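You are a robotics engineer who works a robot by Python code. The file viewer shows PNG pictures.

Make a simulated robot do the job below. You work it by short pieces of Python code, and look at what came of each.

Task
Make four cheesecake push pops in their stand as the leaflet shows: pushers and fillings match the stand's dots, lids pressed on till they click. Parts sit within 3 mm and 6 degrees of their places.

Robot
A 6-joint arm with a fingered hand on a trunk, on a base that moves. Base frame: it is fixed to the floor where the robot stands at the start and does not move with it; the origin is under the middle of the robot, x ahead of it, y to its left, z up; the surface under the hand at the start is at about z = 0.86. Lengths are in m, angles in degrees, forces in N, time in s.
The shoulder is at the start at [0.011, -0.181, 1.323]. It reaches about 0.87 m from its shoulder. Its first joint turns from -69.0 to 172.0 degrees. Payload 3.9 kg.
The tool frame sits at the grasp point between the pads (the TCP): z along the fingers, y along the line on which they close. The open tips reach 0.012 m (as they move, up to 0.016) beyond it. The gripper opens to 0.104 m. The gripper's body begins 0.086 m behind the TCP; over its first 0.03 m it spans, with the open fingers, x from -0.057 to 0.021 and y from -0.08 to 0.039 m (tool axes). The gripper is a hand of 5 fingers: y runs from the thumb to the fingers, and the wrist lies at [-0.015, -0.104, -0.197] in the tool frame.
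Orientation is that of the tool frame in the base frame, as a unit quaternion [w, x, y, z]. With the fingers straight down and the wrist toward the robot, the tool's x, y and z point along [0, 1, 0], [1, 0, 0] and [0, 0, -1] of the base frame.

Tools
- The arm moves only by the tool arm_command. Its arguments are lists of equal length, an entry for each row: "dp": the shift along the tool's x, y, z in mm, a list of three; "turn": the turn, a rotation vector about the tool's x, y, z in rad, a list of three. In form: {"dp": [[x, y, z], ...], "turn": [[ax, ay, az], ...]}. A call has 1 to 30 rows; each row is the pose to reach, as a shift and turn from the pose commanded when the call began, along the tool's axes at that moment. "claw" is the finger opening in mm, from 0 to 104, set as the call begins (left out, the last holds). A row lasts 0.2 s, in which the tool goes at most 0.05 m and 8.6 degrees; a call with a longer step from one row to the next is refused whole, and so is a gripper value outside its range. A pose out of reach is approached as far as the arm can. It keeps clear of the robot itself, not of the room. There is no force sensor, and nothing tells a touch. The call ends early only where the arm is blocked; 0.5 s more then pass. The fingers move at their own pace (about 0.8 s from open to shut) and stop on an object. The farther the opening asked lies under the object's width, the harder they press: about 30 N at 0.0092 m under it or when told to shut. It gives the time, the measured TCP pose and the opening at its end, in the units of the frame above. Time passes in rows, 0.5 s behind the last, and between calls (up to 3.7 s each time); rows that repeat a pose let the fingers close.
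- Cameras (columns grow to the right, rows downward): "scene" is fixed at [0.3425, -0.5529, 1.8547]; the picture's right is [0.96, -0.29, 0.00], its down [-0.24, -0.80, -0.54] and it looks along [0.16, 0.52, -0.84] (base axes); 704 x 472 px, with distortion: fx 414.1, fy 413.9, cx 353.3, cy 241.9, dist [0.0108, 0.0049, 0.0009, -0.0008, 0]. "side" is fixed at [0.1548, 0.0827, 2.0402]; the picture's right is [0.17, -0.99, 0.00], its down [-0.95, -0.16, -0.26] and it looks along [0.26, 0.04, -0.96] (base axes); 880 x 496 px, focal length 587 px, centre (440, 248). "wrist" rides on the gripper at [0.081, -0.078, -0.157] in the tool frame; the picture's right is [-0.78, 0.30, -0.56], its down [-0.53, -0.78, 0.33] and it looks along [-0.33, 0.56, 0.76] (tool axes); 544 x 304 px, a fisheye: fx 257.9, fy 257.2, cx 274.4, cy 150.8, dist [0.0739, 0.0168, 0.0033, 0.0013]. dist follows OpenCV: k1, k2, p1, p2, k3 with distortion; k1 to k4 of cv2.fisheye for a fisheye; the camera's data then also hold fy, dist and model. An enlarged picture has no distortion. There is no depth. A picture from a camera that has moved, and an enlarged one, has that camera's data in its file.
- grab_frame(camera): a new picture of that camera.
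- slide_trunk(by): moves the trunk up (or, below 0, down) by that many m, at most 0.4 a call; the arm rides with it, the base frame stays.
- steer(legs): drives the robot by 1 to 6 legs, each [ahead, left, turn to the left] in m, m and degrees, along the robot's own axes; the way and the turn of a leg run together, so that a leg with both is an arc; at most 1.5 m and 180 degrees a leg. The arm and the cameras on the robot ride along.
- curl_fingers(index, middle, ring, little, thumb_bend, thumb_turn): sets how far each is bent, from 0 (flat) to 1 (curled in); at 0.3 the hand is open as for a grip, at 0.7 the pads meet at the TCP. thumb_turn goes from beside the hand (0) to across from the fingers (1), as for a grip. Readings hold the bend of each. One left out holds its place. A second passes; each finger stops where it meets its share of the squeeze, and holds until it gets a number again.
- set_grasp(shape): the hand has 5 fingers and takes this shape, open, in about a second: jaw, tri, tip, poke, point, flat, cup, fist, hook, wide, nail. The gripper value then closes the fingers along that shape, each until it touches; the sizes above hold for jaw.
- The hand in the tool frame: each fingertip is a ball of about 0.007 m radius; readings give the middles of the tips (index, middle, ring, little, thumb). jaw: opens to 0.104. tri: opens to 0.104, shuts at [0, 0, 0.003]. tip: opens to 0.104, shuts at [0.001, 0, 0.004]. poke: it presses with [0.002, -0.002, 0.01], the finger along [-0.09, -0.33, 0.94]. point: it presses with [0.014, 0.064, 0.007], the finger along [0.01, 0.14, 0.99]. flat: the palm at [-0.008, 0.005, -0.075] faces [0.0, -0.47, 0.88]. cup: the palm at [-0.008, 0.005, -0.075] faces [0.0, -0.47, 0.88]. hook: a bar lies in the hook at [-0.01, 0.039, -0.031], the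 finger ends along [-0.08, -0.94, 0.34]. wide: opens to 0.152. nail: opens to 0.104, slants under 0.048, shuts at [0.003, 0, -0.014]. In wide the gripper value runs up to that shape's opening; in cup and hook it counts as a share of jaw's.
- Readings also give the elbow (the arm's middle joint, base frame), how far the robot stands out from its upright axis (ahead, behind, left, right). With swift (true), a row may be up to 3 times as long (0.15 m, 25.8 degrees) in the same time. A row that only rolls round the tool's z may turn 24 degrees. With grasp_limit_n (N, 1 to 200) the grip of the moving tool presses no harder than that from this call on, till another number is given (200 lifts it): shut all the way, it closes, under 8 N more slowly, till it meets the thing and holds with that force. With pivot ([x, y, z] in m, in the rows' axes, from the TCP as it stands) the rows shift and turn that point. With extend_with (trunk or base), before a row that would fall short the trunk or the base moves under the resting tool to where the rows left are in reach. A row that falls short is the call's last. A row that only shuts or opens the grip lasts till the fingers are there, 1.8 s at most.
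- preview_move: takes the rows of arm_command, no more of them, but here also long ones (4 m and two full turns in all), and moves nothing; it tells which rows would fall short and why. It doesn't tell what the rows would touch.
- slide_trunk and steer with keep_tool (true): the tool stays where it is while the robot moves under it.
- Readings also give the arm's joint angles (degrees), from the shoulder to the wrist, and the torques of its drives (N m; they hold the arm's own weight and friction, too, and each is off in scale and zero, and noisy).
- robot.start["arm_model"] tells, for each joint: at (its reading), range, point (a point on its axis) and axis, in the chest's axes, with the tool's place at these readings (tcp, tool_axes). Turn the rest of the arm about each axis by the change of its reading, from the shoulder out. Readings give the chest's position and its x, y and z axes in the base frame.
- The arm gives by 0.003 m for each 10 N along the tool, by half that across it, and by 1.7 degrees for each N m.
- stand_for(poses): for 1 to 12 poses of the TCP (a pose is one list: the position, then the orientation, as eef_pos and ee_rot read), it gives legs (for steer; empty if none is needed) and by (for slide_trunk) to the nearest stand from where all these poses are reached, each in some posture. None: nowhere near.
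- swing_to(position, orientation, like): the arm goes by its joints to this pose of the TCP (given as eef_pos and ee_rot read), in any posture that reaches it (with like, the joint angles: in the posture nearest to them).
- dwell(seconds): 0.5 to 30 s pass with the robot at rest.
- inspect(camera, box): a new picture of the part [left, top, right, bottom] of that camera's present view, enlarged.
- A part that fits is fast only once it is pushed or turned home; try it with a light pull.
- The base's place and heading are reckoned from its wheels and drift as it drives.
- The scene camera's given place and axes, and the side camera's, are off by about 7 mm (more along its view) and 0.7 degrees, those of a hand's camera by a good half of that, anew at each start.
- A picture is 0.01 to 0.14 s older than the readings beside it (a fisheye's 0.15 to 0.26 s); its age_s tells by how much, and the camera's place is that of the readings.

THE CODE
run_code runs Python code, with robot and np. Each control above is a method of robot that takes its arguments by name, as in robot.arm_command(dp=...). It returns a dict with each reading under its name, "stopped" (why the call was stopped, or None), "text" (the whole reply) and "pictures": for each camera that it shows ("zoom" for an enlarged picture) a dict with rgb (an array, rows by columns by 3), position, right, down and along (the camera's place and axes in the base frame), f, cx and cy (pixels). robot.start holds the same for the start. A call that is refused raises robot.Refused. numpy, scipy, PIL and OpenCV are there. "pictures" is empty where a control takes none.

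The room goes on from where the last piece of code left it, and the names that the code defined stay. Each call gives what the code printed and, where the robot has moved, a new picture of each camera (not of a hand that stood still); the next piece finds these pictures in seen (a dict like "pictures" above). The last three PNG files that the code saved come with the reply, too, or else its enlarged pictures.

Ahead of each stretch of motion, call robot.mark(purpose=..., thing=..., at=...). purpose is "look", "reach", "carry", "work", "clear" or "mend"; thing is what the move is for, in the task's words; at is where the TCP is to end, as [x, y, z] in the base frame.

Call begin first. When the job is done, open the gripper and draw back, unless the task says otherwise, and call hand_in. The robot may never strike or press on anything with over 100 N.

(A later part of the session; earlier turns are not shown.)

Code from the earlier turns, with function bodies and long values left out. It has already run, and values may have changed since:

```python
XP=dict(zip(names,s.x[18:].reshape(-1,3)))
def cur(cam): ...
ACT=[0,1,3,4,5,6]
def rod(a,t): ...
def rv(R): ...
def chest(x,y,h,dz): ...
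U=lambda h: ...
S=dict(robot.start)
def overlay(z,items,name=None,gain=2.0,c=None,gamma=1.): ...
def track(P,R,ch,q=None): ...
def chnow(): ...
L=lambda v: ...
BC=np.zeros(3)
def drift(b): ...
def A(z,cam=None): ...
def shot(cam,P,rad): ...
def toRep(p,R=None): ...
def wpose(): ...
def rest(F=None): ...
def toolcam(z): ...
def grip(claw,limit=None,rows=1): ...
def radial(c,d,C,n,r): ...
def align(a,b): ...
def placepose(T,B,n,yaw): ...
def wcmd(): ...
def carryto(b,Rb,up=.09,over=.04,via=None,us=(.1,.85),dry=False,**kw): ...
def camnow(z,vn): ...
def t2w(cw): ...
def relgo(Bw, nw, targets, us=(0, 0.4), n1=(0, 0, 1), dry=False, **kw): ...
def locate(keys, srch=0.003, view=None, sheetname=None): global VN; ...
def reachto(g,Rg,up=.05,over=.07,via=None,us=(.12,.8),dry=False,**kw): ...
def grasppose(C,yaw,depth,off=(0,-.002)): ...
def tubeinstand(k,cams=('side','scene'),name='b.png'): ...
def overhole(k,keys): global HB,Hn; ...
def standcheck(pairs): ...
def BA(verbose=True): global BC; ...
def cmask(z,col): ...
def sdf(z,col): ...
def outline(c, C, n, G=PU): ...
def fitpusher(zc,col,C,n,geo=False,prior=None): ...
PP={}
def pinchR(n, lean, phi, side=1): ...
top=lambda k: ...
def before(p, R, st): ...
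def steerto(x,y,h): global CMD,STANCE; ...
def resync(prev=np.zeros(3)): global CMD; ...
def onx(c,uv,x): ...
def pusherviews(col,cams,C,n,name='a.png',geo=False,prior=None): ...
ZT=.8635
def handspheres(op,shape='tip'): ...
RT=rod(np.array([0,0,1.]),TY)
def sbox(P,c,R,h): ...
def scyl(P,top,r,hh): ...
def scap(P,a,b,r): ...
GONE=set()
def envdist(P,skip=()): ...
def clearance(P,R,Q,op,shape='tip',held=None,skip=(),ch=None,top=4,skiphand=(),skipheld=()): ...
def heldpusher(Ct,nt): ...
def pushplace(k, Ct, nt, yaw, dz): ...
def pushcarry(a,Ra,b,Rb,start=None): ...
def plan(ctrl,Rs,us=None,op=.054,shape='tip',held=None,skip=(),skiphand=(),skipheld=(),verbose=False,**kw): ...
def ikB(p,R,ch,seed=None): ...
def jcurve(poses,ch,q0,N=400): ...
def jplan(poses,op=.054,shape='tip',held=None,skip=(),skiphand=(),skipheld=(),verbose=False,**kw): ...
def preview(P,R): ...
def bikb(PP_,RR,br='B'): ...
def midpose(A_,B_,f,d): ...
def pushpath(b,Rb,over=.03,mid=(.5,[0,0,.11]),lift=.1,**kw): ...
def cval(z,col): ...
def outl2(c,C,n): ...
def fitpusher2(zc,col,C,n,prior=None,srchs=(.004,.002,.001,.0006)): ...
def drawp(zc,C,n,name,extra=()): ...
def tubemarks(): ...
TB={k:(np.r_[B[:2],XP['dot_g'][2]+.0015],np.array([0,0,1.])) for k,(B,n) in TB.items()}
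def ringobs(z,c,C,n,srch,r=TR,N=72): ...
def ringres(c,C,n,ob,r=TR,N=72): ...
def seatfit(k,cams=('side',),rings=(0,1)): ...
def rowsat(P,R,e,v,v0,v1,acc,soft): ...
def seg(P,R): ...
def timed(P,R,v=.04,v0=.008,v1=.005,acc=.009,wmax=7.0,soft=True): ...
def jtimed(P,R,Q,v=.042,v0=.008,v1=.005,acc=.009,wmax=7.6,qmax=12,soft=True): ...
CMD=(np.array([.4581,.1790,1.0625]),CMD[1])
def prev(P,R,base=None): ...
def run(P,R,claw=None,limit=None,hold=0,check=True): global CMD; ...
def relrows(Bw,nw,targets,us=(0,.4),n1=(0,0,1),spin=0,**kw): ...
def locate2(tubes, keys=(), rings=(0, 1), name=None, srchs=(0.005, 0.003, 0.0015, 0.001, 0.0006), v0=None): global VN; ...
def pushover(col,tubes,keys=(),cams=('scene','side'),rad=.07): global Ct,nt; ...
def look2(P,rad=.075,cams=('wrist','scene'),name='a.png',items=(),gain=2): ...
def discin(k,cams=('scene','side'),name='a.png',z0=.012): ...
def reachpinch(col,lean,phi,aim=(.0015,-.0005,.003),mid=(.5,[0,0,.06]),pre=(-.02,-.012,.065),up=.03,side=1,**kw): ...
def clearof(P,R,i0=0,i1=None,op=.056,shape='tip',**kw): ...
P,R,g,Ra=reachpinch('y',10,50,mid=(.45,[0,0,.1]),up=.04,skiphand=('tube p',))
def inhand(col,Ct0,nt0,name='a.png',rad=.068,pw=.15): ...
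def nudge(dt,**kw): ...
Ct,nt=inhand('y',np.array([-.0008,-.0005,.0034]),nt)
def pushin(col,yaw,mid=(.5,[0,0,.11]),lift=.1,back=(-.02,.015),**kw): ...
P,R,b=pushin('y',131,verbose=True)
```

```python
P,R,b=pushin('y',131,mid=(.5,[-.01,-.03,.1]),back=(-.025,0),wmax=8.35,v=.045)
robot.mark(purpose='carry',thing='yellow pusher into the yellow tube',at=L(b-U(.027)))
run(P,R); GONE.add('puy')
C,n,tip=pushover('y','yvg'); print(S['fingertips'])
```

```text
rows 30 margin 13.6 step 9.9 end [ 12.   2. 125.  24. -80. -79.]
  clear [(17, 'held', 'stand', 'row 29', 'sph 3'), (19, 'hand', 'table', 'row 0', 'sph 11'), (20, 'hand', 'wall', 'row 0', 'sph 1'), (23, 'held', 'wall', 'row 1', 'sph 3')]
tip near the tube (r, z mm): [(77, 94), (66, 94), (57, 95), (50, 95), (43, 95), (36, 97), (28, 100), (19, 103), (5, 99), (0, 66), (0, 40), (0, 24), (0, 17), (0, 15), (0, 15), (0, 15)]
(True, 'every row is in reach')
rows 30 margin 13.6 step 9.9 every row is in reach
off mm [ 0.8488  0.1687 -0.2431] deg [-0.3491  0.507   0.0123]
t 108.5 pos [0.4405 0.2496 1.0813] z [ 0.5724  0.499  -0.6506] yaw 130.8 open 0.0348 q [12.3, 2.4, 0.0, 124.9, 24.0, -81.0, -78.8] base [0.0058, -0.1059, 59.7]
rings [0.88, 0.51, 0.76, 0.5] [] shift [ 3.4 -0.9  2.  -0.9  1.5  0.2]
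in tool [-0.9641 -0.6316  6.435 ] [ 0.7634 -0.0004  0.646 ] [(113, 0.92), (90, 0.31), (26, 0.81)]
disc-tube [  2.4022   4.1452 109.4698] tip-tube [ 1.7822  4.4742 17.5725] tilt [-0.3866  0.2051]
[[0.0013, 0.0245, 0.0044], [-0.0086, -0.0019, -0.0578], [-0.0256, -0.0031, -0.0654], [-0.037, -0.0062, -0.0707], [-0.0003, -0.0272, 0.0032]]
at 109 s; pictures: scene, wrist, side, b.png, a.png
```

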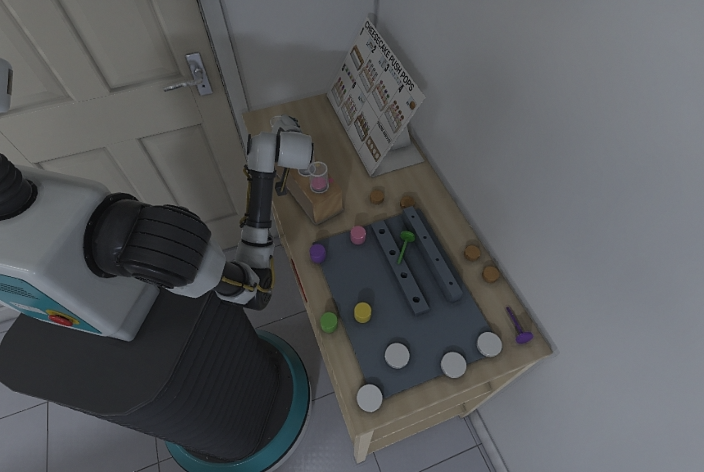

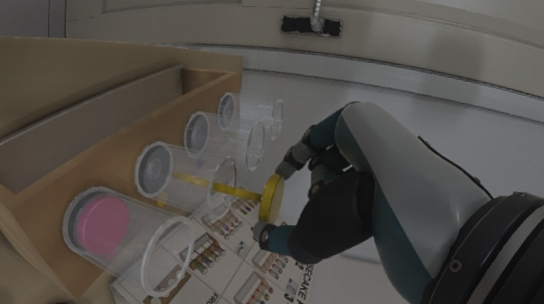

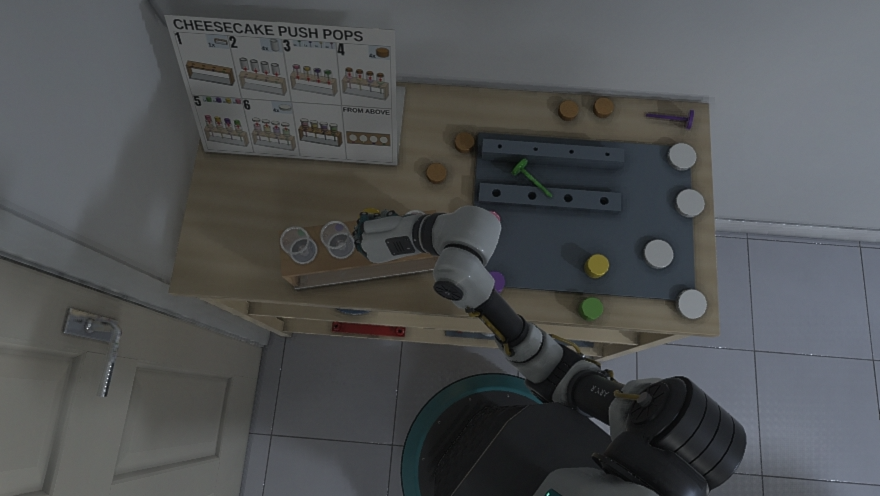

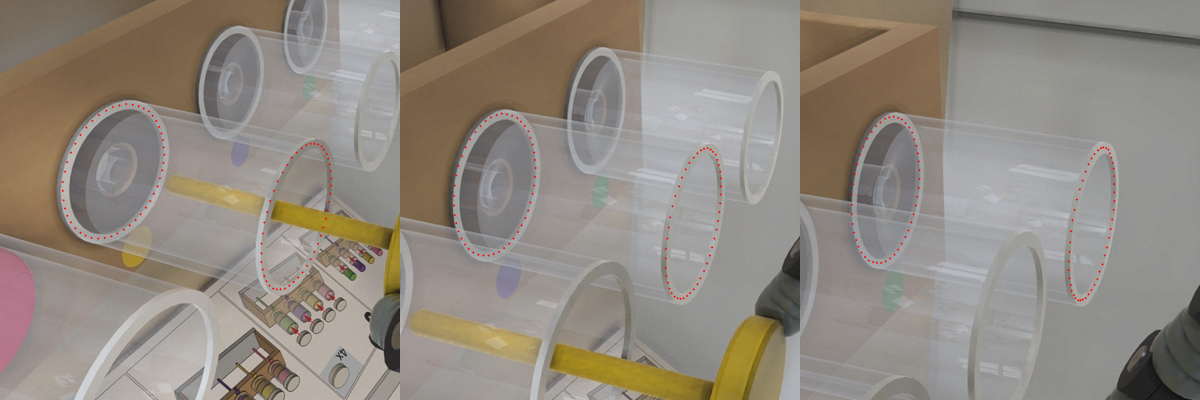

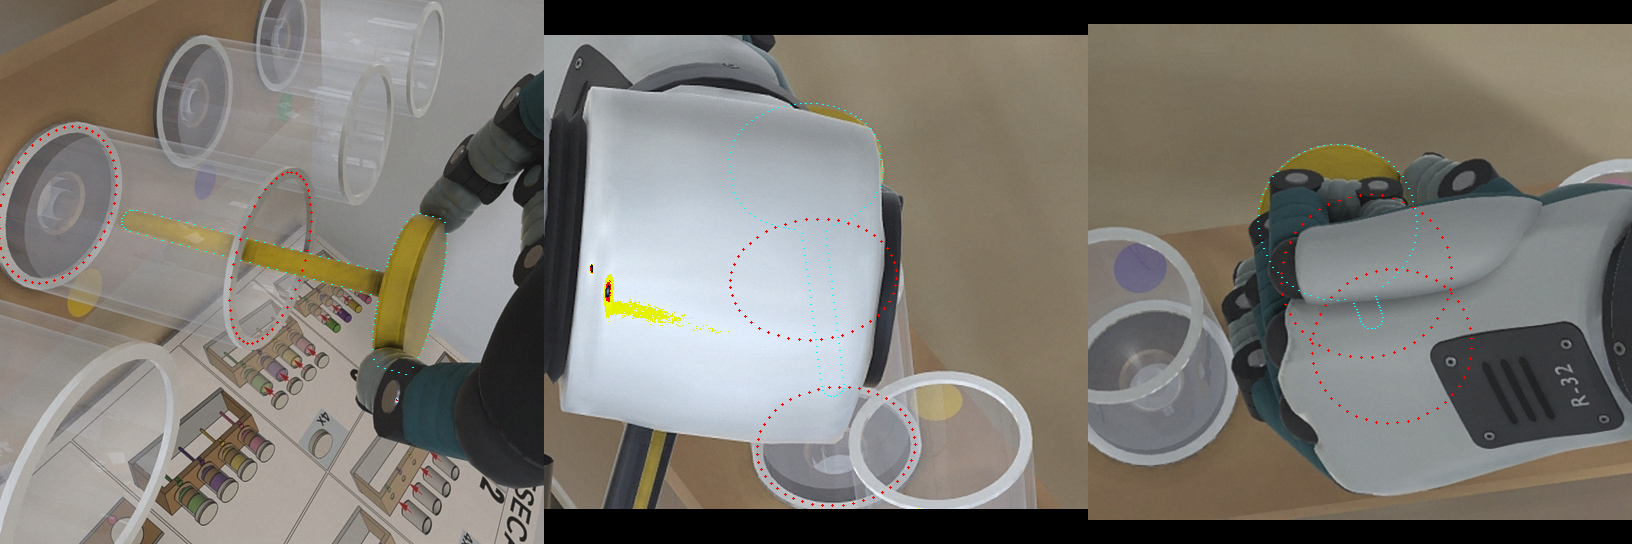

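```python
C,n,tip=pushover('y','pyv',cams=('side',),rad=.055)
```

```text
rings [0.53, 0.57, 0.81, 0.39, 0.72] [] shift [ 3.4 -0.7  1.2 -0.3  2.2  1. ]
in tool [-1.1998 -0.2403  6.8136] [ 0.7612 -0.0023  0.6485] [(112, 0.93), (27, 0.56)]
disc-tube [  2.4035   3.9696 109.7811] tip-tube [ 2.057   4.4424 17.883 ] tilt [-0.216   0.2948]
at 109 s; pictures: b.png, a.png
```

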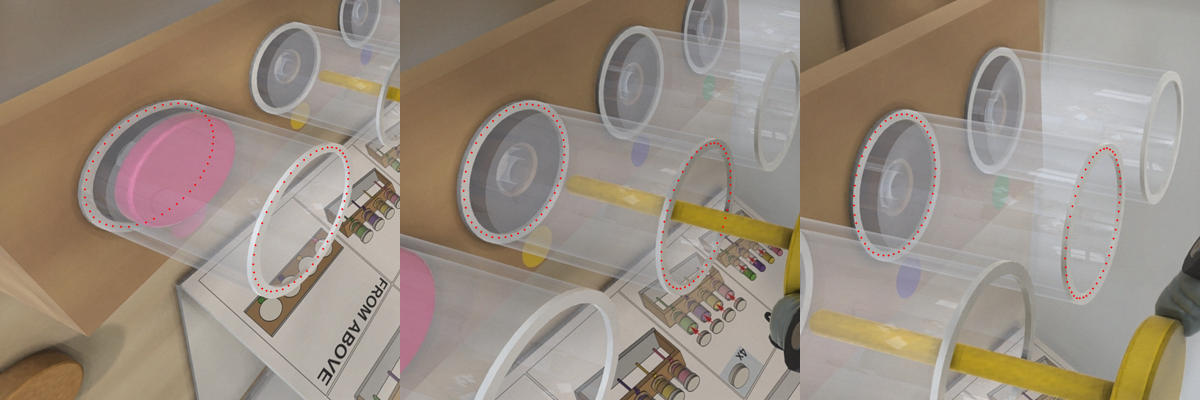

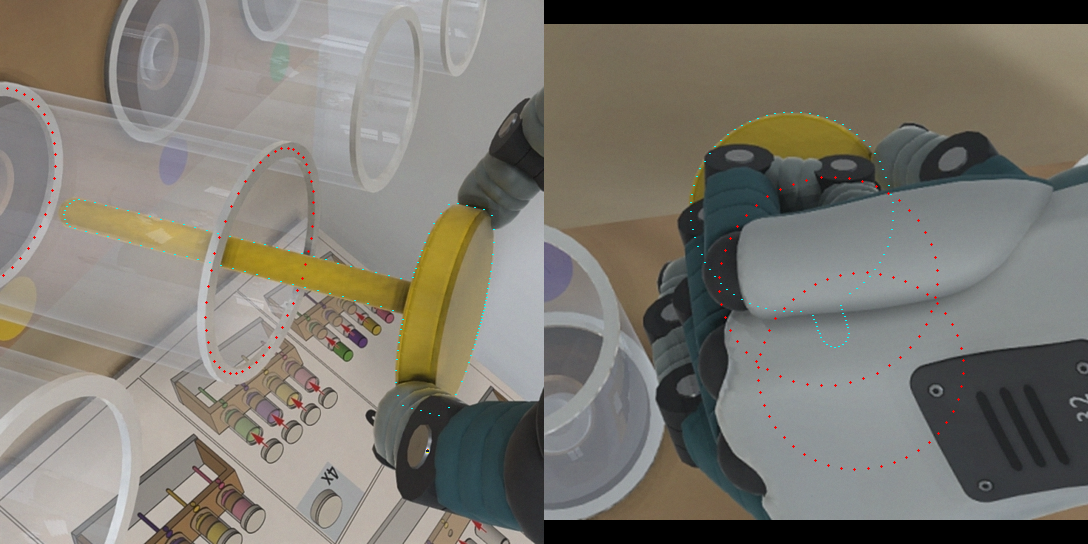

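```python
B=TB['y'][0]
def feed(col,tip,n,end=-.0095,f=1.):
    B=TB[col][0]; z0=(tip-B)[2]
    P,R=relrows(tip,-n,[B+U(z0-.002),B+U(z0-.005),B+U(.002),B+U(end)],us=(0,.25),v=.0055,v0=.005,acc=.003); run(P,R)
feed('y',tip,n)
C,n,tip=pushover('y','pyv',cams=('side',),rad=.055)
```

```text
rows 9 margin 18.5 step 0.9 every row is in reach
off mm [-1.4347 -0.2702  0.6336] deg [ 0.0276  0.206  -0.0296]
t 110.6 pos [0.4358 0.2452 1.0548] z [ 0.5786  0.4995 -0.6447] yaw 130.8 open 0.0353 q [8.7, 2.0, 0.0, 123.8, 23.7, -76.8, -81.1] base [0.0058, -0.1059, 59.7]
rings [0.53, 0.42, 0.85, 0.67] [] shift [ 3.5  2.   0.9 -1.3  1.6  1.2]
in tool [-0.7223 -0.537   6.2257] [ 0.7631 -0.0019  0.6462] [(106, 0.96), (28, 0.43)]
disc-tube [ 0.7228 -0.4588 83.4097] tip-tube [ 0.7866 -0.3393 -8.4902] tilt [0.0398 0.0745]
at 111 s; pictures: scene, wrist, side, b.png, a.png
```

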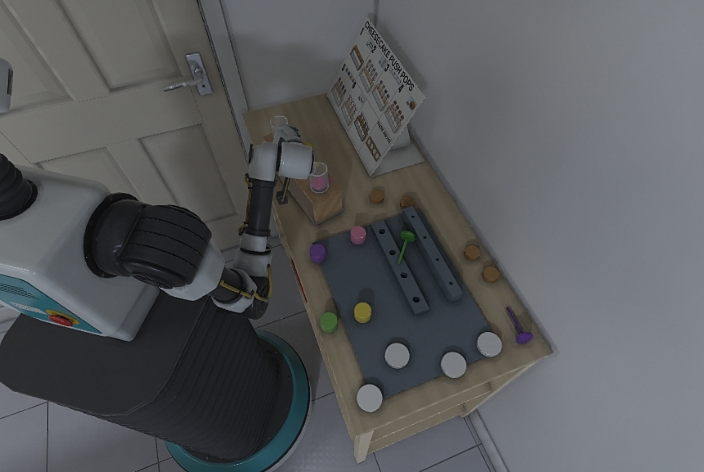

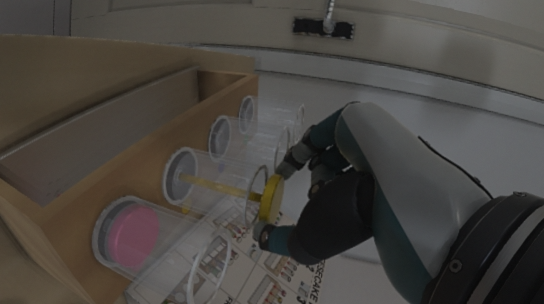

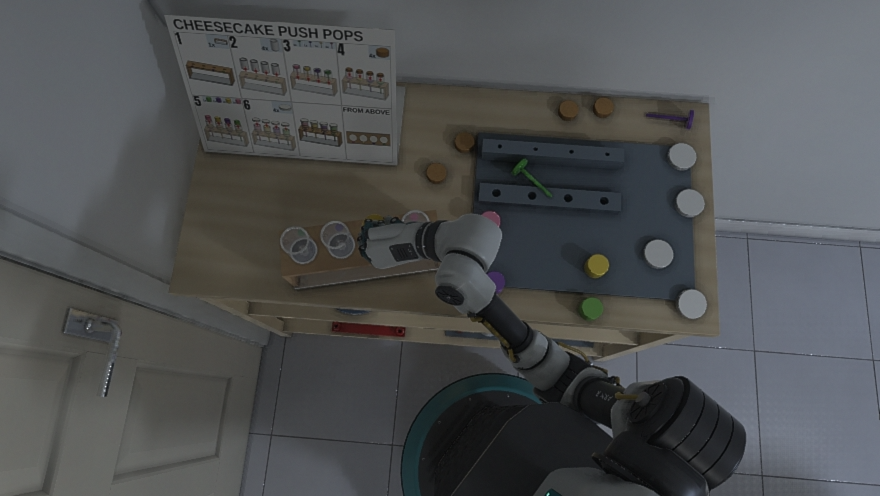

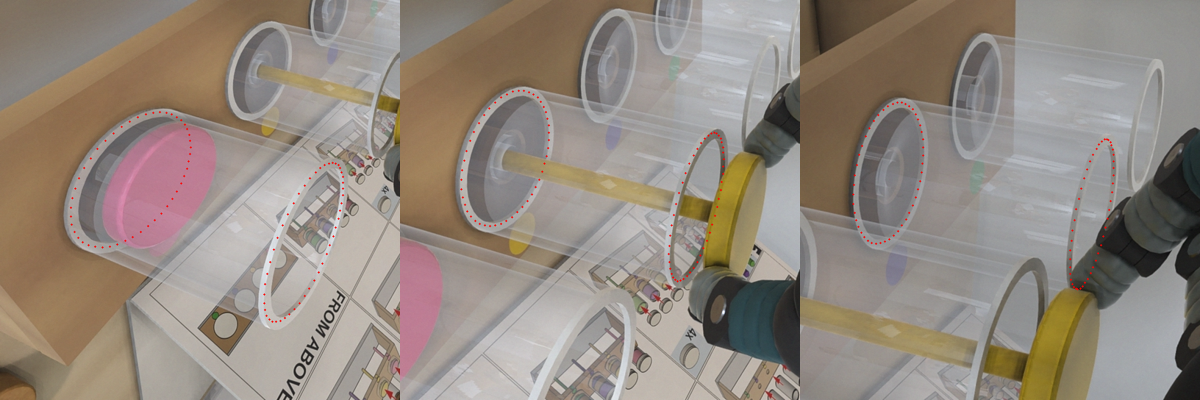

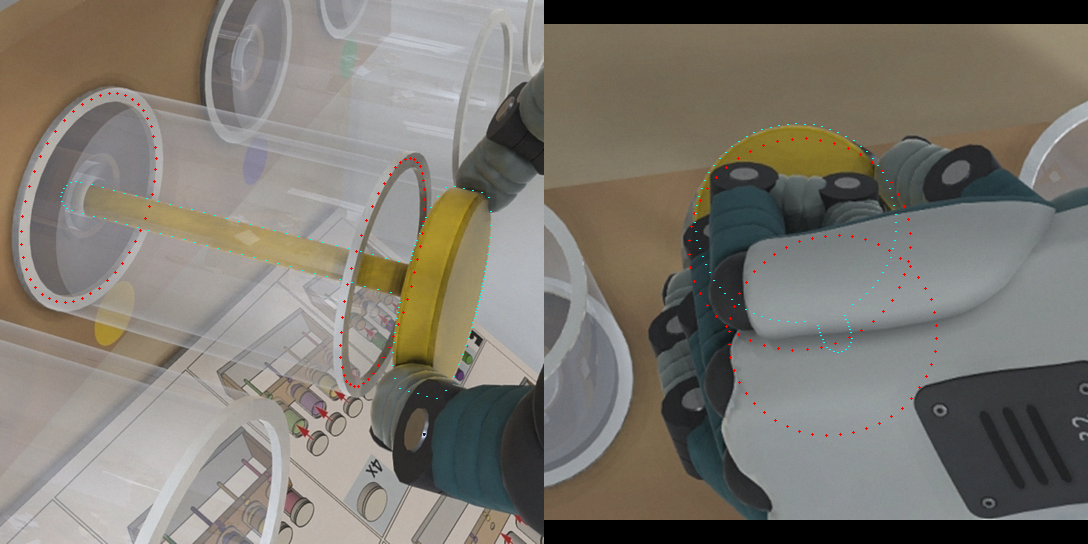

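```python
robot.mark(purpose='clear',thing='yellow pusher',at=L(wcmd()[0]))
grip(54); cur('wrist'); look2(TB['y'][0]+U(.02),cams=('wrist',),name='b.png')
zc=[(q,A(q)) for q in (shot(c,PP['v'][0]+PP['v'][1]*.035,.068) for c in ('side','scene'))]
C,n,inl=fitpusher2(zc,'v',*PP['v']); print(C,n,inl); PP['v']=(C,n); drawp(zc,C,n,'a.png')
x0,y0,h0=S['robot x, y, heading']
for h_ in (h0,52,46,40):
    c_,Rc_=chest(x0,y0,h_,.03); print(h_)
    for lean in (0,10):
        os_=[pinchR(n,lean,f) for f in (50,60,70,80)]; out=[]
        for d in (U(0),np.array([-.02,0,.07])):
            out.append(bikb(np.array([Rc_.T@(C+d-c_)]*4),np.array([Rc_.T@r for r in os_])))
        for i,f in enumerate((50,60,70,80)): print('  ',lean,f,np.round(out[0][0][i,ACT]).astype(int),int(out[0][1][i]),np.round(out[1][0][i,ACT]).astype(int),int(out[1][1][i]))
```

```text
t 112.1 pos [0.4358 0.2453 1.0551] z [ 0.5786  0.4995 -0.6447] yaw 130.8 open 0.0546 q [8.7, 2.0, 0.0, 123.8, 23.7, -76.9, -81.1] base [0.0058, -0.1059, 59.7]
[[0.0003, 0.0335, 0.0039], [-0.0089, -0.0044, -0.0474], [-0.0247, -0.0056, -0.057], [-0.0361, -0.0068, -0.0631], [0.0002, -0.0344, 0.0026]] [0.49, 0.93, 0.96, 0.97, 0.49, 1.0]
[ 0.8436 -0.3496  0.8848] [ 0.0657  0.9792 -0.1921] [(107, 0.92), (127, 0.94)]
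59.7
   0 50 [ 16  62   5 115 -46 -27] -99 [-158  115   18  128   56  125] -99
   0 60 [ 22  61   5  98 -42 -25] -99 [-31  80  41 133 -25  -5] 26
   0 70 [ 10  62  24  80 -34  -3] -99 [-50  87  54 119 -13  21] 15
   0 80 [ 14  59  23  56 -31  10] -99 [-54  87  59  76 -14  60] -99
   10 50 [ -1  54   5 -28  40 122] -99 [ -7  62   8 -19  43 120] -99
   10 60 [ 14  62   7 120 -35 -41] -99 [-54  77  54  59  13  78] -99
   10 70 [  4  62  24  93 -21 -12] 9 [-52  76  52  19   3 111] -99
   10 80 [ -7  59  38  45 -18  36] 22 [-63  83  50 -15  -2 151] -99
52
   0 50 [  7  60  35 104 -38  -8] -99 [ 12  67  29 103 -43 -10] -99
   0 60 [ 29  56  15  83 -41 -17] -99 [  0  69  44  88 -35  10] 29
   0 70 [  9  56  42  62 -36  15] -99 [ -4  68  52  67 -37  27] 36
   0 80 [ 23  52  30  42 -39  13] -99 [ -1  65  54  49 -43  34] 39
   10 50 [ 19  58  15 119 -39 -39] -99 [ -2  70  36 127 -31 -24] 20
   10 60 [ 34  57   5 101 -35 -43] -99 [-20  73  55  97 -15  14] 40
   10 70 [ 23  55  23  72 -25 -11] -99 [-23  71  61  53 -17  51] 43
   10 80 [ 18  52  29  39 -23  17] 14 [-19  69  63  35 -28  59] 47
46
   0 50 [ 12  55  44  88 -33   2] -99 [ 36  59  19  83 -48 -14] -99
   0 60 [ 27  51  31  69 -41  -3] -99 [ 24  59  37  69 -44   5] 22
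   0 70 [ 40  48  16  51 -38  -6] -99 [ 20  58  45  52 -46  16] 29
   0 80 [ 50  45   5  31 -32  -3] -99 [ 22  54  47  36 -50  21] 32
   10 50 [ 29  54  18 108 -38 -38] -99 [ 16  62  35 102 -35 -17] 20
   10 60 [ 44  51   5  89 -34 -41] -99 [  4  63  52  75 -28  12] 36
   10 70 [ 18  50  40  50 -26  11] -99 [  3  61  57  50 -31  30] 42
   10 80 [ 40  46  13  34 -21   1] -99 [  6  57  59  31 -37  37] 43
40
   0 50 [ 46  46  12  77 -44 -22] -99 [ 41  52  26  73 -50  -9] -99
   0 60 [ 53  44   5  59 -39 -20] -99 [ 48  50  19  55 -46  -8] -99
   0 70 [ 54  41   5  41 -35 -11] -99 [ 39  48  34  41 -48   7] 19
   0 80 [ 38  39  30  24 -42  10] -99 [ 38  45  37  25 -50  12] 21
   10 50 [ 25  49  36  91 -34 -20] -99 [ 36  54  26  86 -41 -22] -99
   10 60 [ 33  46  30  70 -32 -14] -99 [ 23  53  45  64 -36   3] 30
   10 70 [ 52  42   5  55 -24 -24] -99 [ 21  51  51  43 -38  17] 36
   10 80 [ 45  39  13  25 -22   3] -99 [ 22  47  52  25 -41  24] 37
at 112 s; pictures: scene, wrist, side, b.png, a.png
```

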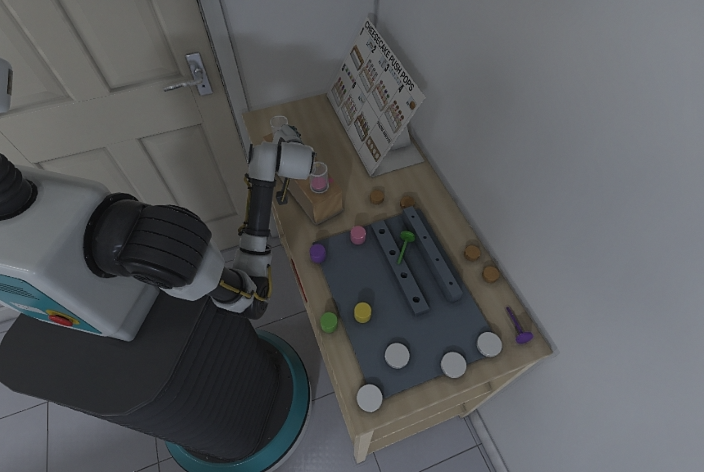

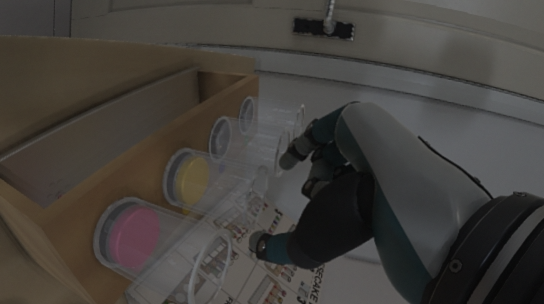

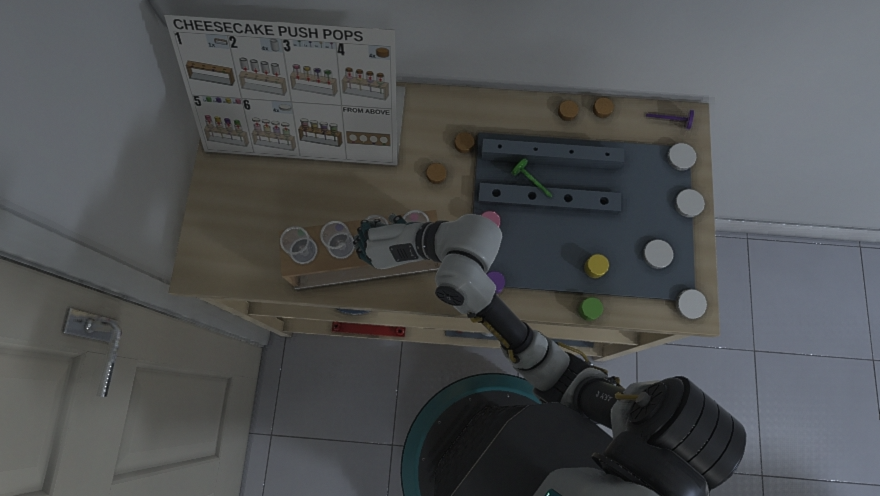

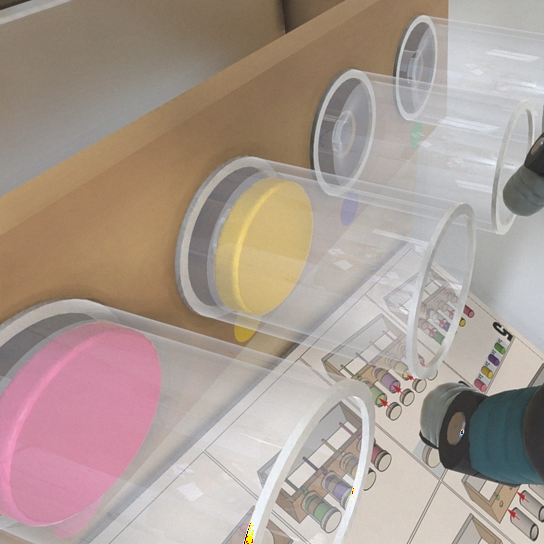

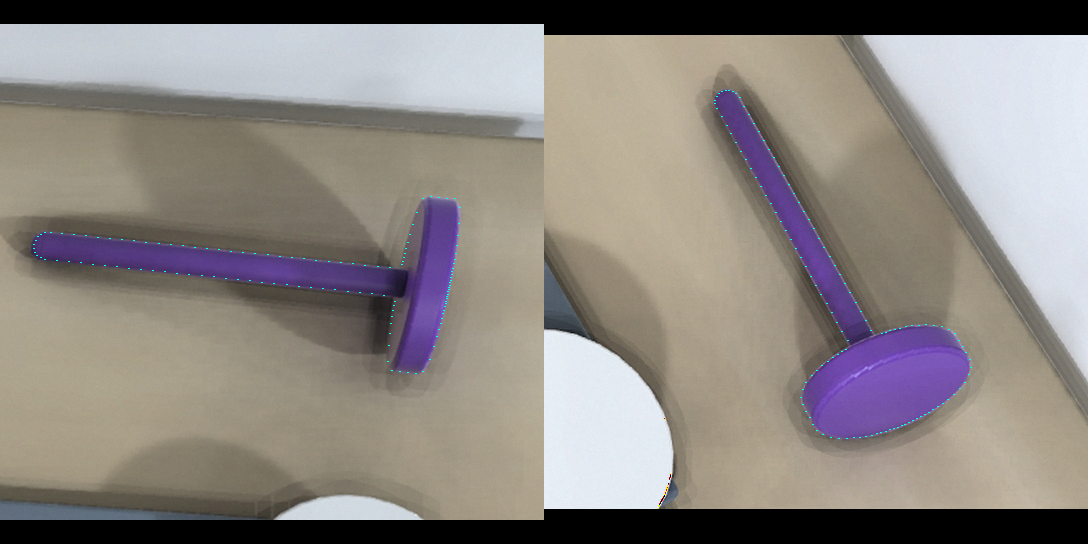

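```python
zc=[(q,A(q)) for q in (shot(c,PP['g'][0]+PP['g'][1]*.02,.068) for c in ('side','scene'))]
C,n,inl=fitpusher2(zc,'g',*PP['g']); print(C,n,inl); PP['g']=(C,n)
def edge(c0,dx,z): return ('pts',[np.r_[(c0+RT@[dx,s,0])[:2],z] for s in np.linspace(-.08,.06,40)])
cs0=XP['rs2']; cb0=XP['rb2']; print(cs0,cb0)
drawp(zc,C,n,'a.png',[edge(cs0,-.015,cs0[2]+.001),edge(cs0,.015,cs0[2]+.001),edge(cs0,-.015,.871),edge(cb0,.018,cb0[2]+.001),edge(cb0,-.018,cb0[2]+.001)])
c_,Rc_=chnow()
for lean in (-30,-41):
  for phi in (60,70,80,90):
    Ra=pinchR(n,lean,phi,1); out=bikb(np.array([Rc_.T@(C+d-c_) for d in (U(.008),U(.07))]),np.array([Rc_.T@Ra]*2)); print(lean,phi,np.round(Ra[:,1],2),np.round(out[0][:,ACT]).astype(int).tolist(),out[1].astype(int))
for phi in (60,70,80):
    ntq=np.array([np.sin(np.radians(phi)),0,np.cos(np.radians(phi))]); Ctq=np.array([0,0,.0035])+.011*np.array([-ntq[2],0,ntq[0]])
    for y in (130,140,150,160):
        ps=[pushplace('g',Ctq,ntq,y,dz) for dz in (.009,.13)]; q,m,_=bikb(np.array([Rc_.T@(p-c_) for p,R in ps]),np.array([Rc_.T@R for p,R in ps]))
        print(phi,y,np.round(q[:,ACT]).astype(int).tolist(),m.astype(int),clearance(ps[0][0][None],ps[0][1][None],q[:1],.04,skip=('tube g',),top=2))
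```

```text
[0.6694 0.0017 0.8919] [-0.587  -0.8094 -0.0143] [(122, 0.93), (120, 0.73)]
[ 0.7072 -0.0247  0.91  ] [ 0.6127 -0.0328  0.886 ]
-30 60 [-0.7   0.51 -0.5 ] [[49, 26, 30, 18, -108, -95], [52, 28, 36, 19, -116, -93]] [-99 -99]
-30 70 [-0.7   0.51 -0.5 ] [[63, 27, 6, 14, -88, -102], [49, 30, 41, 23, -110, -94]] [-99   4]
-30 80 [-0.7   0.51 -0.5 ] [[37, 31, 51, 30, -101, -97], [36, 34, 63, 34, -111, -92]] [14  4]
-30 90 [-0.7   0.51 -0.5 ] [[26, 35, 68, 38, -97, -96], [26, 39, 77, 43, -105, -91]] [18  9]
-41 60 [-0.61  0.45 -0.66] [[49, 23, 30, 9, -103, -89], [54, 25, 29, 8, -108, -89]] [-99 -99]
-41 70 [-0.61  0.45 -0.66] [[47, 24, 32, 10, -96, -92], [44, 27, 49, 14, -110, -90]] [17  4]
-41 80 [-0.61  0.45 -0.66] [[33, 27, 57, 18, -99, -93], [34, 30, 67, 21, -110, -91]] [15  5]
-41 90 [-0.61  0.45 -0.66] [[24, 30, 71, 23, -96, -94], [25, 34, 80, 27, -106, -91]] [18  9]
60 130 [[18, -21, 103, 5, -59, -98], [29, -25, 110, -1, -77, -94]] [ 1 -2] [(11, 'hand', 'tube v', 'row 0', 'sph 11'), (55, 'hand', 'tube y', 'row 0', 'sph 14')]
60 140 [[19, -14, 104, 20, -65, -103], [30, -17, 112, 14, -83, -95]] [9 6] [(11, 'hand', 'tube v', 'row 0', 'sph 12'), (45, 'hand', 'tube y', 'row 0', 'sph 14')]
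60 150 [[21, -6, 103, 34, -71, -108], [32, -8, 111, 30, -86, -97]] [16 15] [(11, 'hand', 'tube v', 'row 0', 'sph 12'), (37, 'hand', 'tube y', 'row 0', 'sph 14')]
60 160 [[24, 1, 100, 48, -75, -113], [34, 0, 108, 46, -88, -99]] [23 23] [(9, 'hand', 'tube p', 'row 0', 'sph 28'), (11, 'hand', 'tube v', 'row 0', 'sph 12')]
70 130 [[13, -22, 104, 8, -48, -108], [24, -27, 112, 0, -66, -103]] [ 0 -4] [(9, 'hand', 'tube v', 'row 0', 'sph 12'), (50, 'hand', 'tube y', 'row 0', 'sph 14')]
70 140 [[14, -14, 106, 24, -55, -113], [25, -18, 115, 16, -73, -105]] [8 4] [(7, 'hand', 'tube v', 'row 0', 'sph 12'), (37, 'hand', 'tube y', 'row 0', 'sph 14')]
70 150 [[16, -6, 105, 39, -61, -117], [26, -8, 114, 32, -76, -105]] [17 15] [(7, 'hand', 'tube v', 'row 0', 'sph 12'), (27, 'hand', 'tube y', 'row 0', 'sph 14')]
70 160 [[19, 2, 101, 54, -66, -123], [28, 1, 111, 49, -78, -107]] [24 24] [(3, 'hand', 'tube p', 'row 0', 'sph 28'), (7, 'hand', 'tube v', 'row 0', 'sph 12')]
80 130 [[9, -22, 103, 16, -37, -121], [18, -29, 113, 4, -55, -114]] [ 0 -5] [(5, 'hand', 'tube v', 'row 0', 'sph 12'), (46, 'hand', 'tube y', 'row 0', 'sph 14')]
80 140 [[10, -14, 105, 32, -45, -126], [19, -18, 116, 20, -62, -115]] [9 4] [(3, 'hand', 'tube v', 'row 0', 'sph 12'), (31, 'hand', 'tube y', 'row 0', 'sph 14')]
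80 150 [[12, -5, 105, 48, -51, -130], [21, -7, 116, 37, -66, -115]] [18 15] [(3, 'hand', 'tube v', 'row 0', 'sph 12'), (16, 'hand', 'tube y', 'row 0', 'sph 15')]
80 160 [[16, 3, 101, 63, -57, -135], [23, 3, 112, 54, -68, -117]] [26 25] [(0, 'hand', 'tube p', 'row 0', 'sph 28'), (2, 'hand', 'stand', 'row 0', 'sph 28')]
at 112 s; pictures: a.png
```

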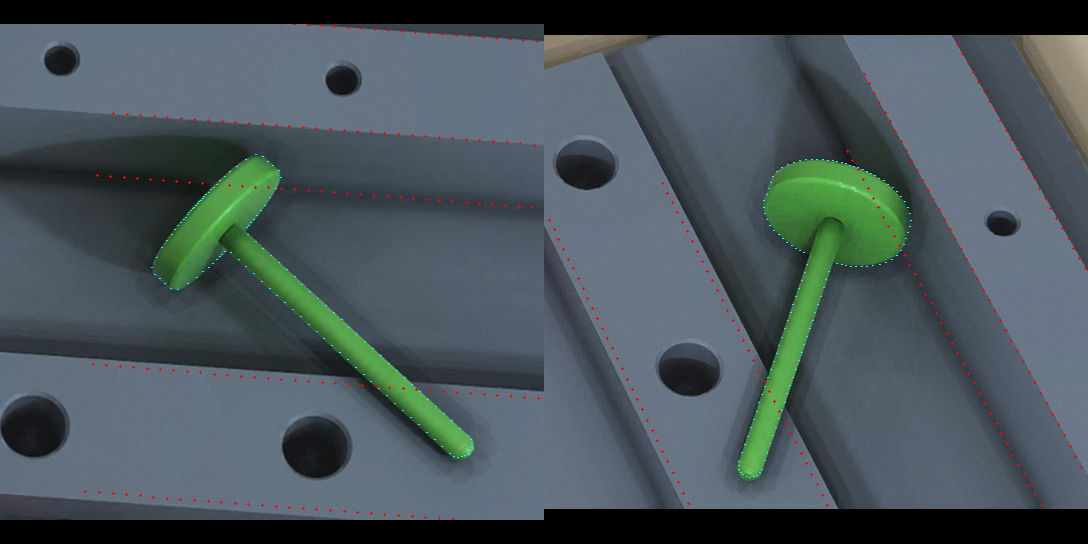

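```python
_env=envdist
def envdist(P,skip=()):
    d=_env(P,skip)
    if 'rail big' in d: d['rail big']=sbox(P,(XP['rb1']+XP['rb4'])/2*[1,1,0]+[0,0,.87],RT,np.array([.02,.146,.0172]))
    if 'rail small' in d: d['rail small']=sbox(P,(XP['rs1']+XP['rs4'])/2*[1,1,0]+[0,0,.87],RT,np.array([.015,.146,.041]))
    if 'tray' in d: d['tray']=sbox(P,np.array([.59,-.135,ZT]),RT,np.array([.165,.225,.0077]))
    return d
C,n=PP['g']; Ra=pinchR(n,-37.5,74,1); ntq=Ra.T@n; CG=np.array([.0002,-.0005,.0037])+.010*np.array([-ntq[2],0,ntq[0]]); g=C-Ra@CG; print(ntq,CG,g)
print(clearance(toRep(g)[None],toRep(g,Ra)[1][None],ikB(*toRep(g,Ra),chnow())[None],.046,skip=('pug',),top=5))
back=Ra@np.array([-ntq[2],0,ntq[0]]); g1=g-back*.022
a,R0=wcmd(); A_=(a+[.0,-.005,.04],R0); B_=(g1-back*.05+U(.015),Ra)
P,R=jplan([(a+U(.02),R0),A_,midpose(A_,B_,.45,[0,0,.05]),B_,(g1-back*.025,Ra),(g1,Ra)],op=.047,skip=('pug',),skiphand=('tube y',),verbose=True); print(prev(P,R)); clearof(P,R,2,None,op=.047)
```

```text
[0.9613 0.     0.2756] [-0.0026 -0.0005  0.0133] [0.663  0.0076 0.9024]
[(1, 'hand', 'rail big', 'row 0', 'sph 1'), (3, 'hand', 'tray', 'row 0', 'sph 0'), (4, 'hand', 'rail small', 'row 0', 'sph 11'), (11, 'hand', 'table', 'row 0', 'sph 0'), (53, 'hand', 'crust2', 'row 0', 'sph 9')]
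Traceback (most recent call last):
  File "code87", line 13, in <module>
    P,R=jplan([(a+U(.02),R0),A_,midpose(A_,B_,.45,[0,0,.05]),B_,(g1-back*.025,Ra),(g1,Ra)],op=.047,skip=('pug',),skiphand=('tube y',),verbose=True); print(prev(P,R)); clearof(P,R,2,None,op=.047)
                                ~~~~~~~^^^^^^^^^^^^^^^^^^^^^
  File "code65", line 3, in midpose
    ch=chnow(); qa=ikB(*toRep(*A_),ch); qb=ikB(*toRep(*B_),ch); p,R,_,_=fk(qa+(qb-qa)*f); Rz,t=drift(BC)
                                           ~~~^^^^^^^^^^^^^^^^
  File "code63", line 7, in ikB
    if m[0]<0: raise RuntimeError('no posture for %s (%s)'%(p,np.round(q[0])))
               ^^^^^^^^^^^^^^^^^^^^^^^^^^^^^^^^^^^^^^^^^^^^^^^^^^^^^^^^^^^^^^^
RuntimeError: no posture for [0.6256 0.0319 0.9745] ([  37.   25.    0.   68.   20. -118.  -84.])
at 112 s; pictures: none, as the robot has not moved
```

```python
zf=robot.inspect(camera='wrist',box=[265,90,365,190])['pictures']['zoom']; zf['cam']='wrist'; ct=toolcam(zf)
hs=handspheres(.0535)
overlay(zf,[('ball',s[:3],s[3]) for s in hs[:3]]+[('ball',hs[4,:3],hs[4,3])],'a.png',gain=2.2,gamma=.8,c=ct)
Rzz=lambda d:rod(np.array([0,0,1.]),np.radians(d))
B_=(g1-back*.035+U(.012),Rzz(-14)@Ra)
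P,R=jplan([(a+U(.02),R0),A_,midpose(A_,B_,.45,[0,0,.045]),B_,(g1-back*.018,Rzz(-3)@Ra),(g1,Ra)],op=.047,skip=('pug',),skiphand=('tube y',),verbose=True); print(prev(P,R)); clearof(P,R,2,None,op=.047)
```

```text
rows 19 margin 3.5 step 7.9 end [  38.   26.   53.   19. -106.  -90.]
  clear [(5, 'hand', 'rail big', 'row 18', 'sph 0'), (8, 'hand', 'tube p', 'row 6', 'sph 3'), (20, 'hand', 'tray', 'row 18', 'sph 0'), (21, 'hand', 'tube v', 'row 0', 'sph 0')]
[[ 437  246 1062    9    3  124   24  -77  -80]
 [ 437  244 1079   11    3  126   24  -80  -79]
 [ 447  241 1080   13    5  125   25  -84  -77]
 [ 466  236 1065   16    7  120   25  -89  -76]
 [ 489  226 1049   20   10  114   25  -93  -75]
 [ 513  213 1034   23   12  108   25  -97  -74]
 [ 537  195 1020   26   14  102   25 -101  -74]
 [ 560  173 1007   29   16   95   25 -104  -73]
 [ 581  148  994   31   19   88   25 -106  -73]
 [ 600  119  981   33   21   81   24 -108  -73]
 [ 615   88  970   35   23   73   24 -110  -73]
 [ 628   52  960   37   25   65   23 -111  -74]
 [ 637   24  948   39   26   59   21 -111  -78]
 [ 642   21  936   38   26   57   20 -110  -84]
 [ 647   17  927   38   26   55   19 -108  -87]
 [ 650   15  921   38   26   54   19 -106  -89]
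 [ 650   15  920   38   26   54   19 -106  -89]
 [ 651   14  920   38   26   53   19 -106  -90]
 [ 651   14  920   38   26   53   19 -106  -90]]
(True, 'every row is in reach')
  rows 2 on: [(-5, 'hand', 'tube y', 'row 2', 'sph 0'), (5, 'hand', 'rail big', 'row 16', 'sph 0'), (8, 'hand', 'tube p', 'row 4', 'sph 3'), (17, 'hand', 'pug', 'row 16', 'sph 11')]
at 112 s; pictures: scene, wrist, side, a.png
```

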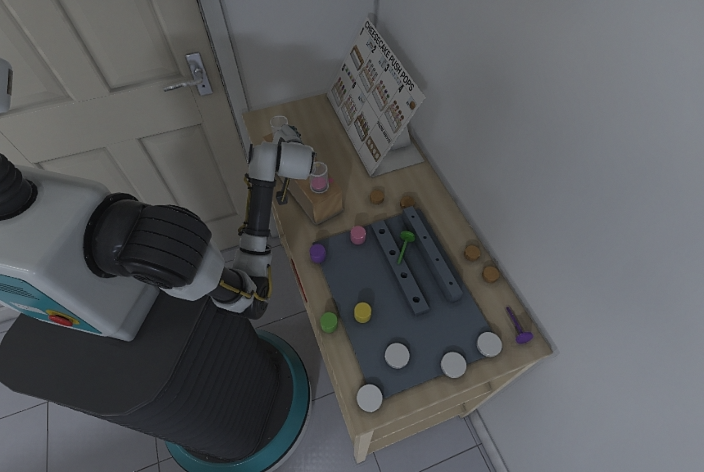

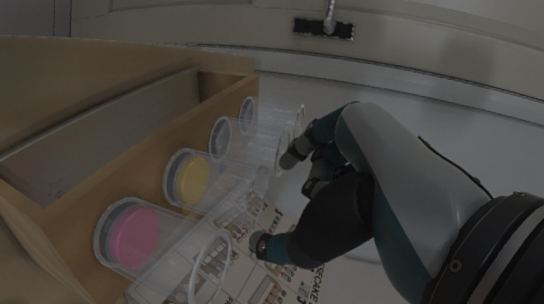

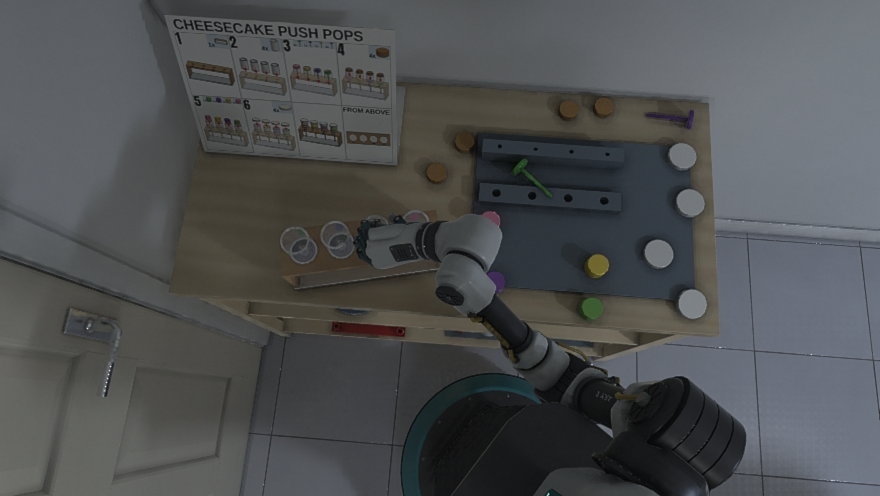

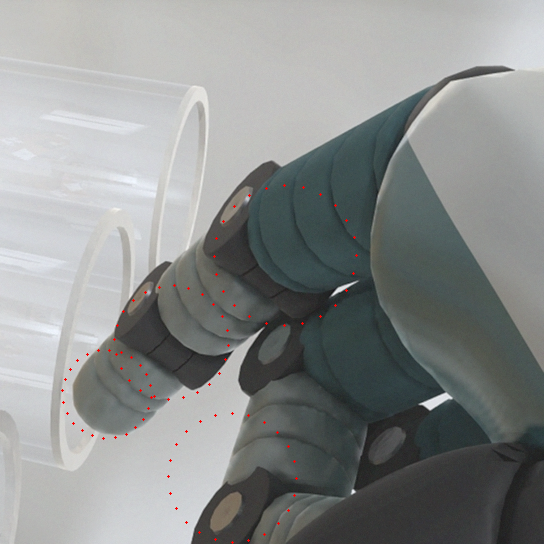

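```python
_hs=handspheres
def handspheres(op,shape='tip'):
    s=_hs(op,shape)
    for j in range(1 if shape=='tip' else 2): s[4*j+1,1]+=.0025; s[4*j+2,1]+=.003
    return s
Ra=pinchR(n,-34.5,75,1); ntq=Ra.T@n; CG=np.array([.0002,-.0005,.0037])+.011*np.array([-ntq[2],0,ntq[0]]); g=C-Ra@CG
print(g,clearance(toRep(g)[None],toRep(g,Ra)[1][None],ikB(*toRep(g,Ra),chnow())[None],.046,skip=('pug',),top=3))
back=Ra@np.array([-ntq[2],0,ntq[0]]); g1=g-back*.016+U(.008)
A_=(a+[.012,-.005,.05],R0); B_=(g1-back*.03+U(.02),Rzz(-18)@Ra)
pm,Rm=midpose(A_,B_,.4,[.01,0,.065]); Rm=Rzz(-10)@Rm
P,R=jplan([(a+U(.02),R0),A_,(pm,Rm),B_,(g1-back*.012+U(.008),Rzz(-4)@Ra),(g1,Ra)],op=.047,skip=('pug',),skiphand=('tube y',),verbose=True); print(prev(P,R)); clearof(P,R,2,None,op=.047)
```

```text
[0.663  0.0076 0.9036] [(0, 'hand', 'rail big', 'row 0', 'sph 1'), (3, 'hand', 'rail small', 'row 0', 'sph 11'), (6, 'hand', 'tray', 'row 0', 'sph 0')]
rows 20 margin 2.9 step 7.7 end [  38.   28.   54.   23. -107.  -91.]
  clear [(12, 'hand', 'rail big', 'row 19', 'sph 0'), (18, 'hand', 'tube p', 'row 0', 'sph 11'), (21, 'hand', 'tube v', 'row 0', 'sph 0'), (25, 'hand', 'rail small', 'row 19', 'sph 11')]
[[ 438  246 1062    9    3  124   24  -77  -80]
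 [ 440  245 1078   11    4  126   25  -80  -79]
 [ 453  241 1093   14    7  125   26  -83  -75]
 [ 474  237 1087   17    9  121   26  -88  -72]
 [ 498  229 1078   21   11  116   25  -92  -70]
 [ 522  218 1069   25   13  111   24  -96  -67]
 [ 544  203 1057   28   15  105   24 -100  -66]
 [ 566  184 1044   30   17   99   24 -103  -65]
 [ 586  160 1028   33   19   92   25 -105  -65]
 [ 605  132 1011   34   22   85   26 -108  -66]
 [ 620  100  994   36   24   77   27 -109  -67]
 [ 632   64  979   37   27   69   27 -111  -69]
 [ 641   29  965   39   29   62   27 -112  -74]
 [ 646   18  951   39   29   59   26 -111  -80]
 [ 649   15  940   38   28   57   25 -110  -85]
 [ 652   13  931   38   28   55   24 -108  -89]
 [ 654   12  926   38   28   54   23 -107  -90]
 [ 654   12  925   38   28   54   23 -107  -91]
 [ 654   12  925   38   28   54   23 -107  -91]
 [ 654   12  925   38   28   54   23 -107  -91]]
(True, 'every row is in reach')
  rows 2 on: [(12, 'hand', 'rail big', 'row 17', 'sph 0'), (15, 'hand', 'pug', 'row 17', 'sph 0'), (23, 'hand', 'tube y', 'row 2', 'sph 0'), (25, 'hand', 'rail small', 'row 17', 'sph 11')]
at 112 s; pictures: scene, wrist, side
```

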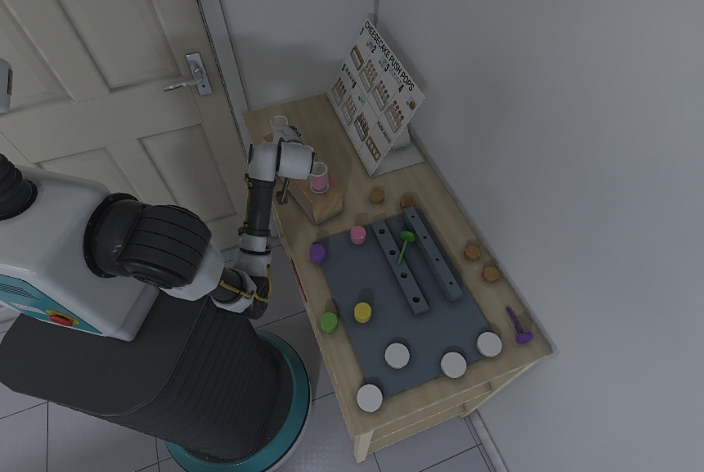

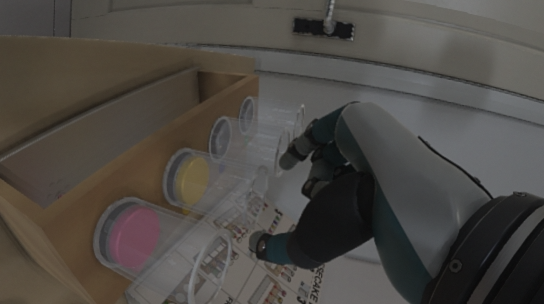

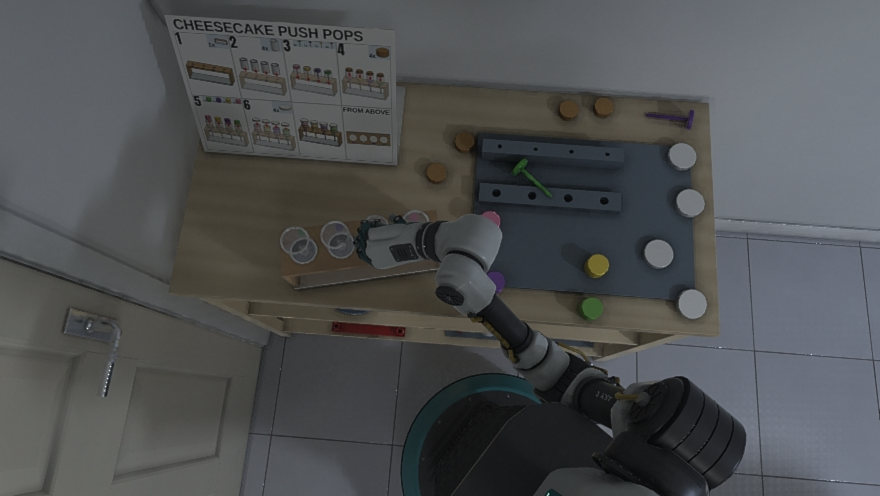

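```python
robot.mark(purpose='reach',thing='green pusher',at=L(g))
run(P,R,claw=46); print(S['fingertips'])
cw,o=locate(['rb1','rb2','rb3','rs1','rs2','fill_p'],.005,sheetname='b.png'); pw,Rw_=t2w(cw); p0,R0=wcmd(); print('tool-cmd',1000*(pw-p0),np.degrees(rv(Rw_@R0.T)))
C,n=PP['g']; print('by map',1000*Rw_.T@(C-pw),Rw_.T@n)
Ct,nt=inhand('g',Rw_.T@(C-pw),Rw_.T@n)
tips=pw+np.array(S['fingertips'])[[0,4]]@Rw_.T
look2(C+U(.02),rad=.06,cams=('side','scene'),name='c.png',items=[('ball',t,.007) for t in tips])
```

```text
rows 20 margin 2.9 step 7.7 every row is in reach
off mm [-1.6273 -0.7955  0.1709] deg [-0.1299  0.3788  0.1156]
t 117.4 pos [0.6524 0.0111 0.925 ] z [ 0.2918 -0.5236 -0.8004] yaw 143.6 open 0.0465 q [37.7, 27.4, 0.0, 55.8, 23.2, -108.2, -90.2] base [0.0058, -0.1059, 59.7]
[[-0.0002, 0.0305, 0.0039], [-0.0095, -0.0042, -0.0466], [-0.0257, -0.0061, -0.0557], [-0.0363, -0.0081, -0.0614], [0.0003, -0.0315, 0.0025]]
located by [('rb1', 0.82), ('rb2', 0.93), ('rb3', 1.0), ('rs1', 0.49), ('rs2', 0.97), ('fill_p', 0.79)] shift [ 1.9 -0.2 -0.7 -0.1  0.5  0.7] res 6.9
tool-cmd [0.7719 1.7951 1.8202] [-0.006   0.4226  0.1743]
by map [-7.0671  4.4784 38.3481] [0.9654 0.005  0.2607]
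in tool: disc [-6.3535  3.9983 37.402 ] axis [0.9668 0.002  0.2556] phi 75.2 [(119, 0.95)] tips along axis [-2.6 -2.6]
at 117 s; pictures: scene, wrist, side, b.png, a.png, c.png
```

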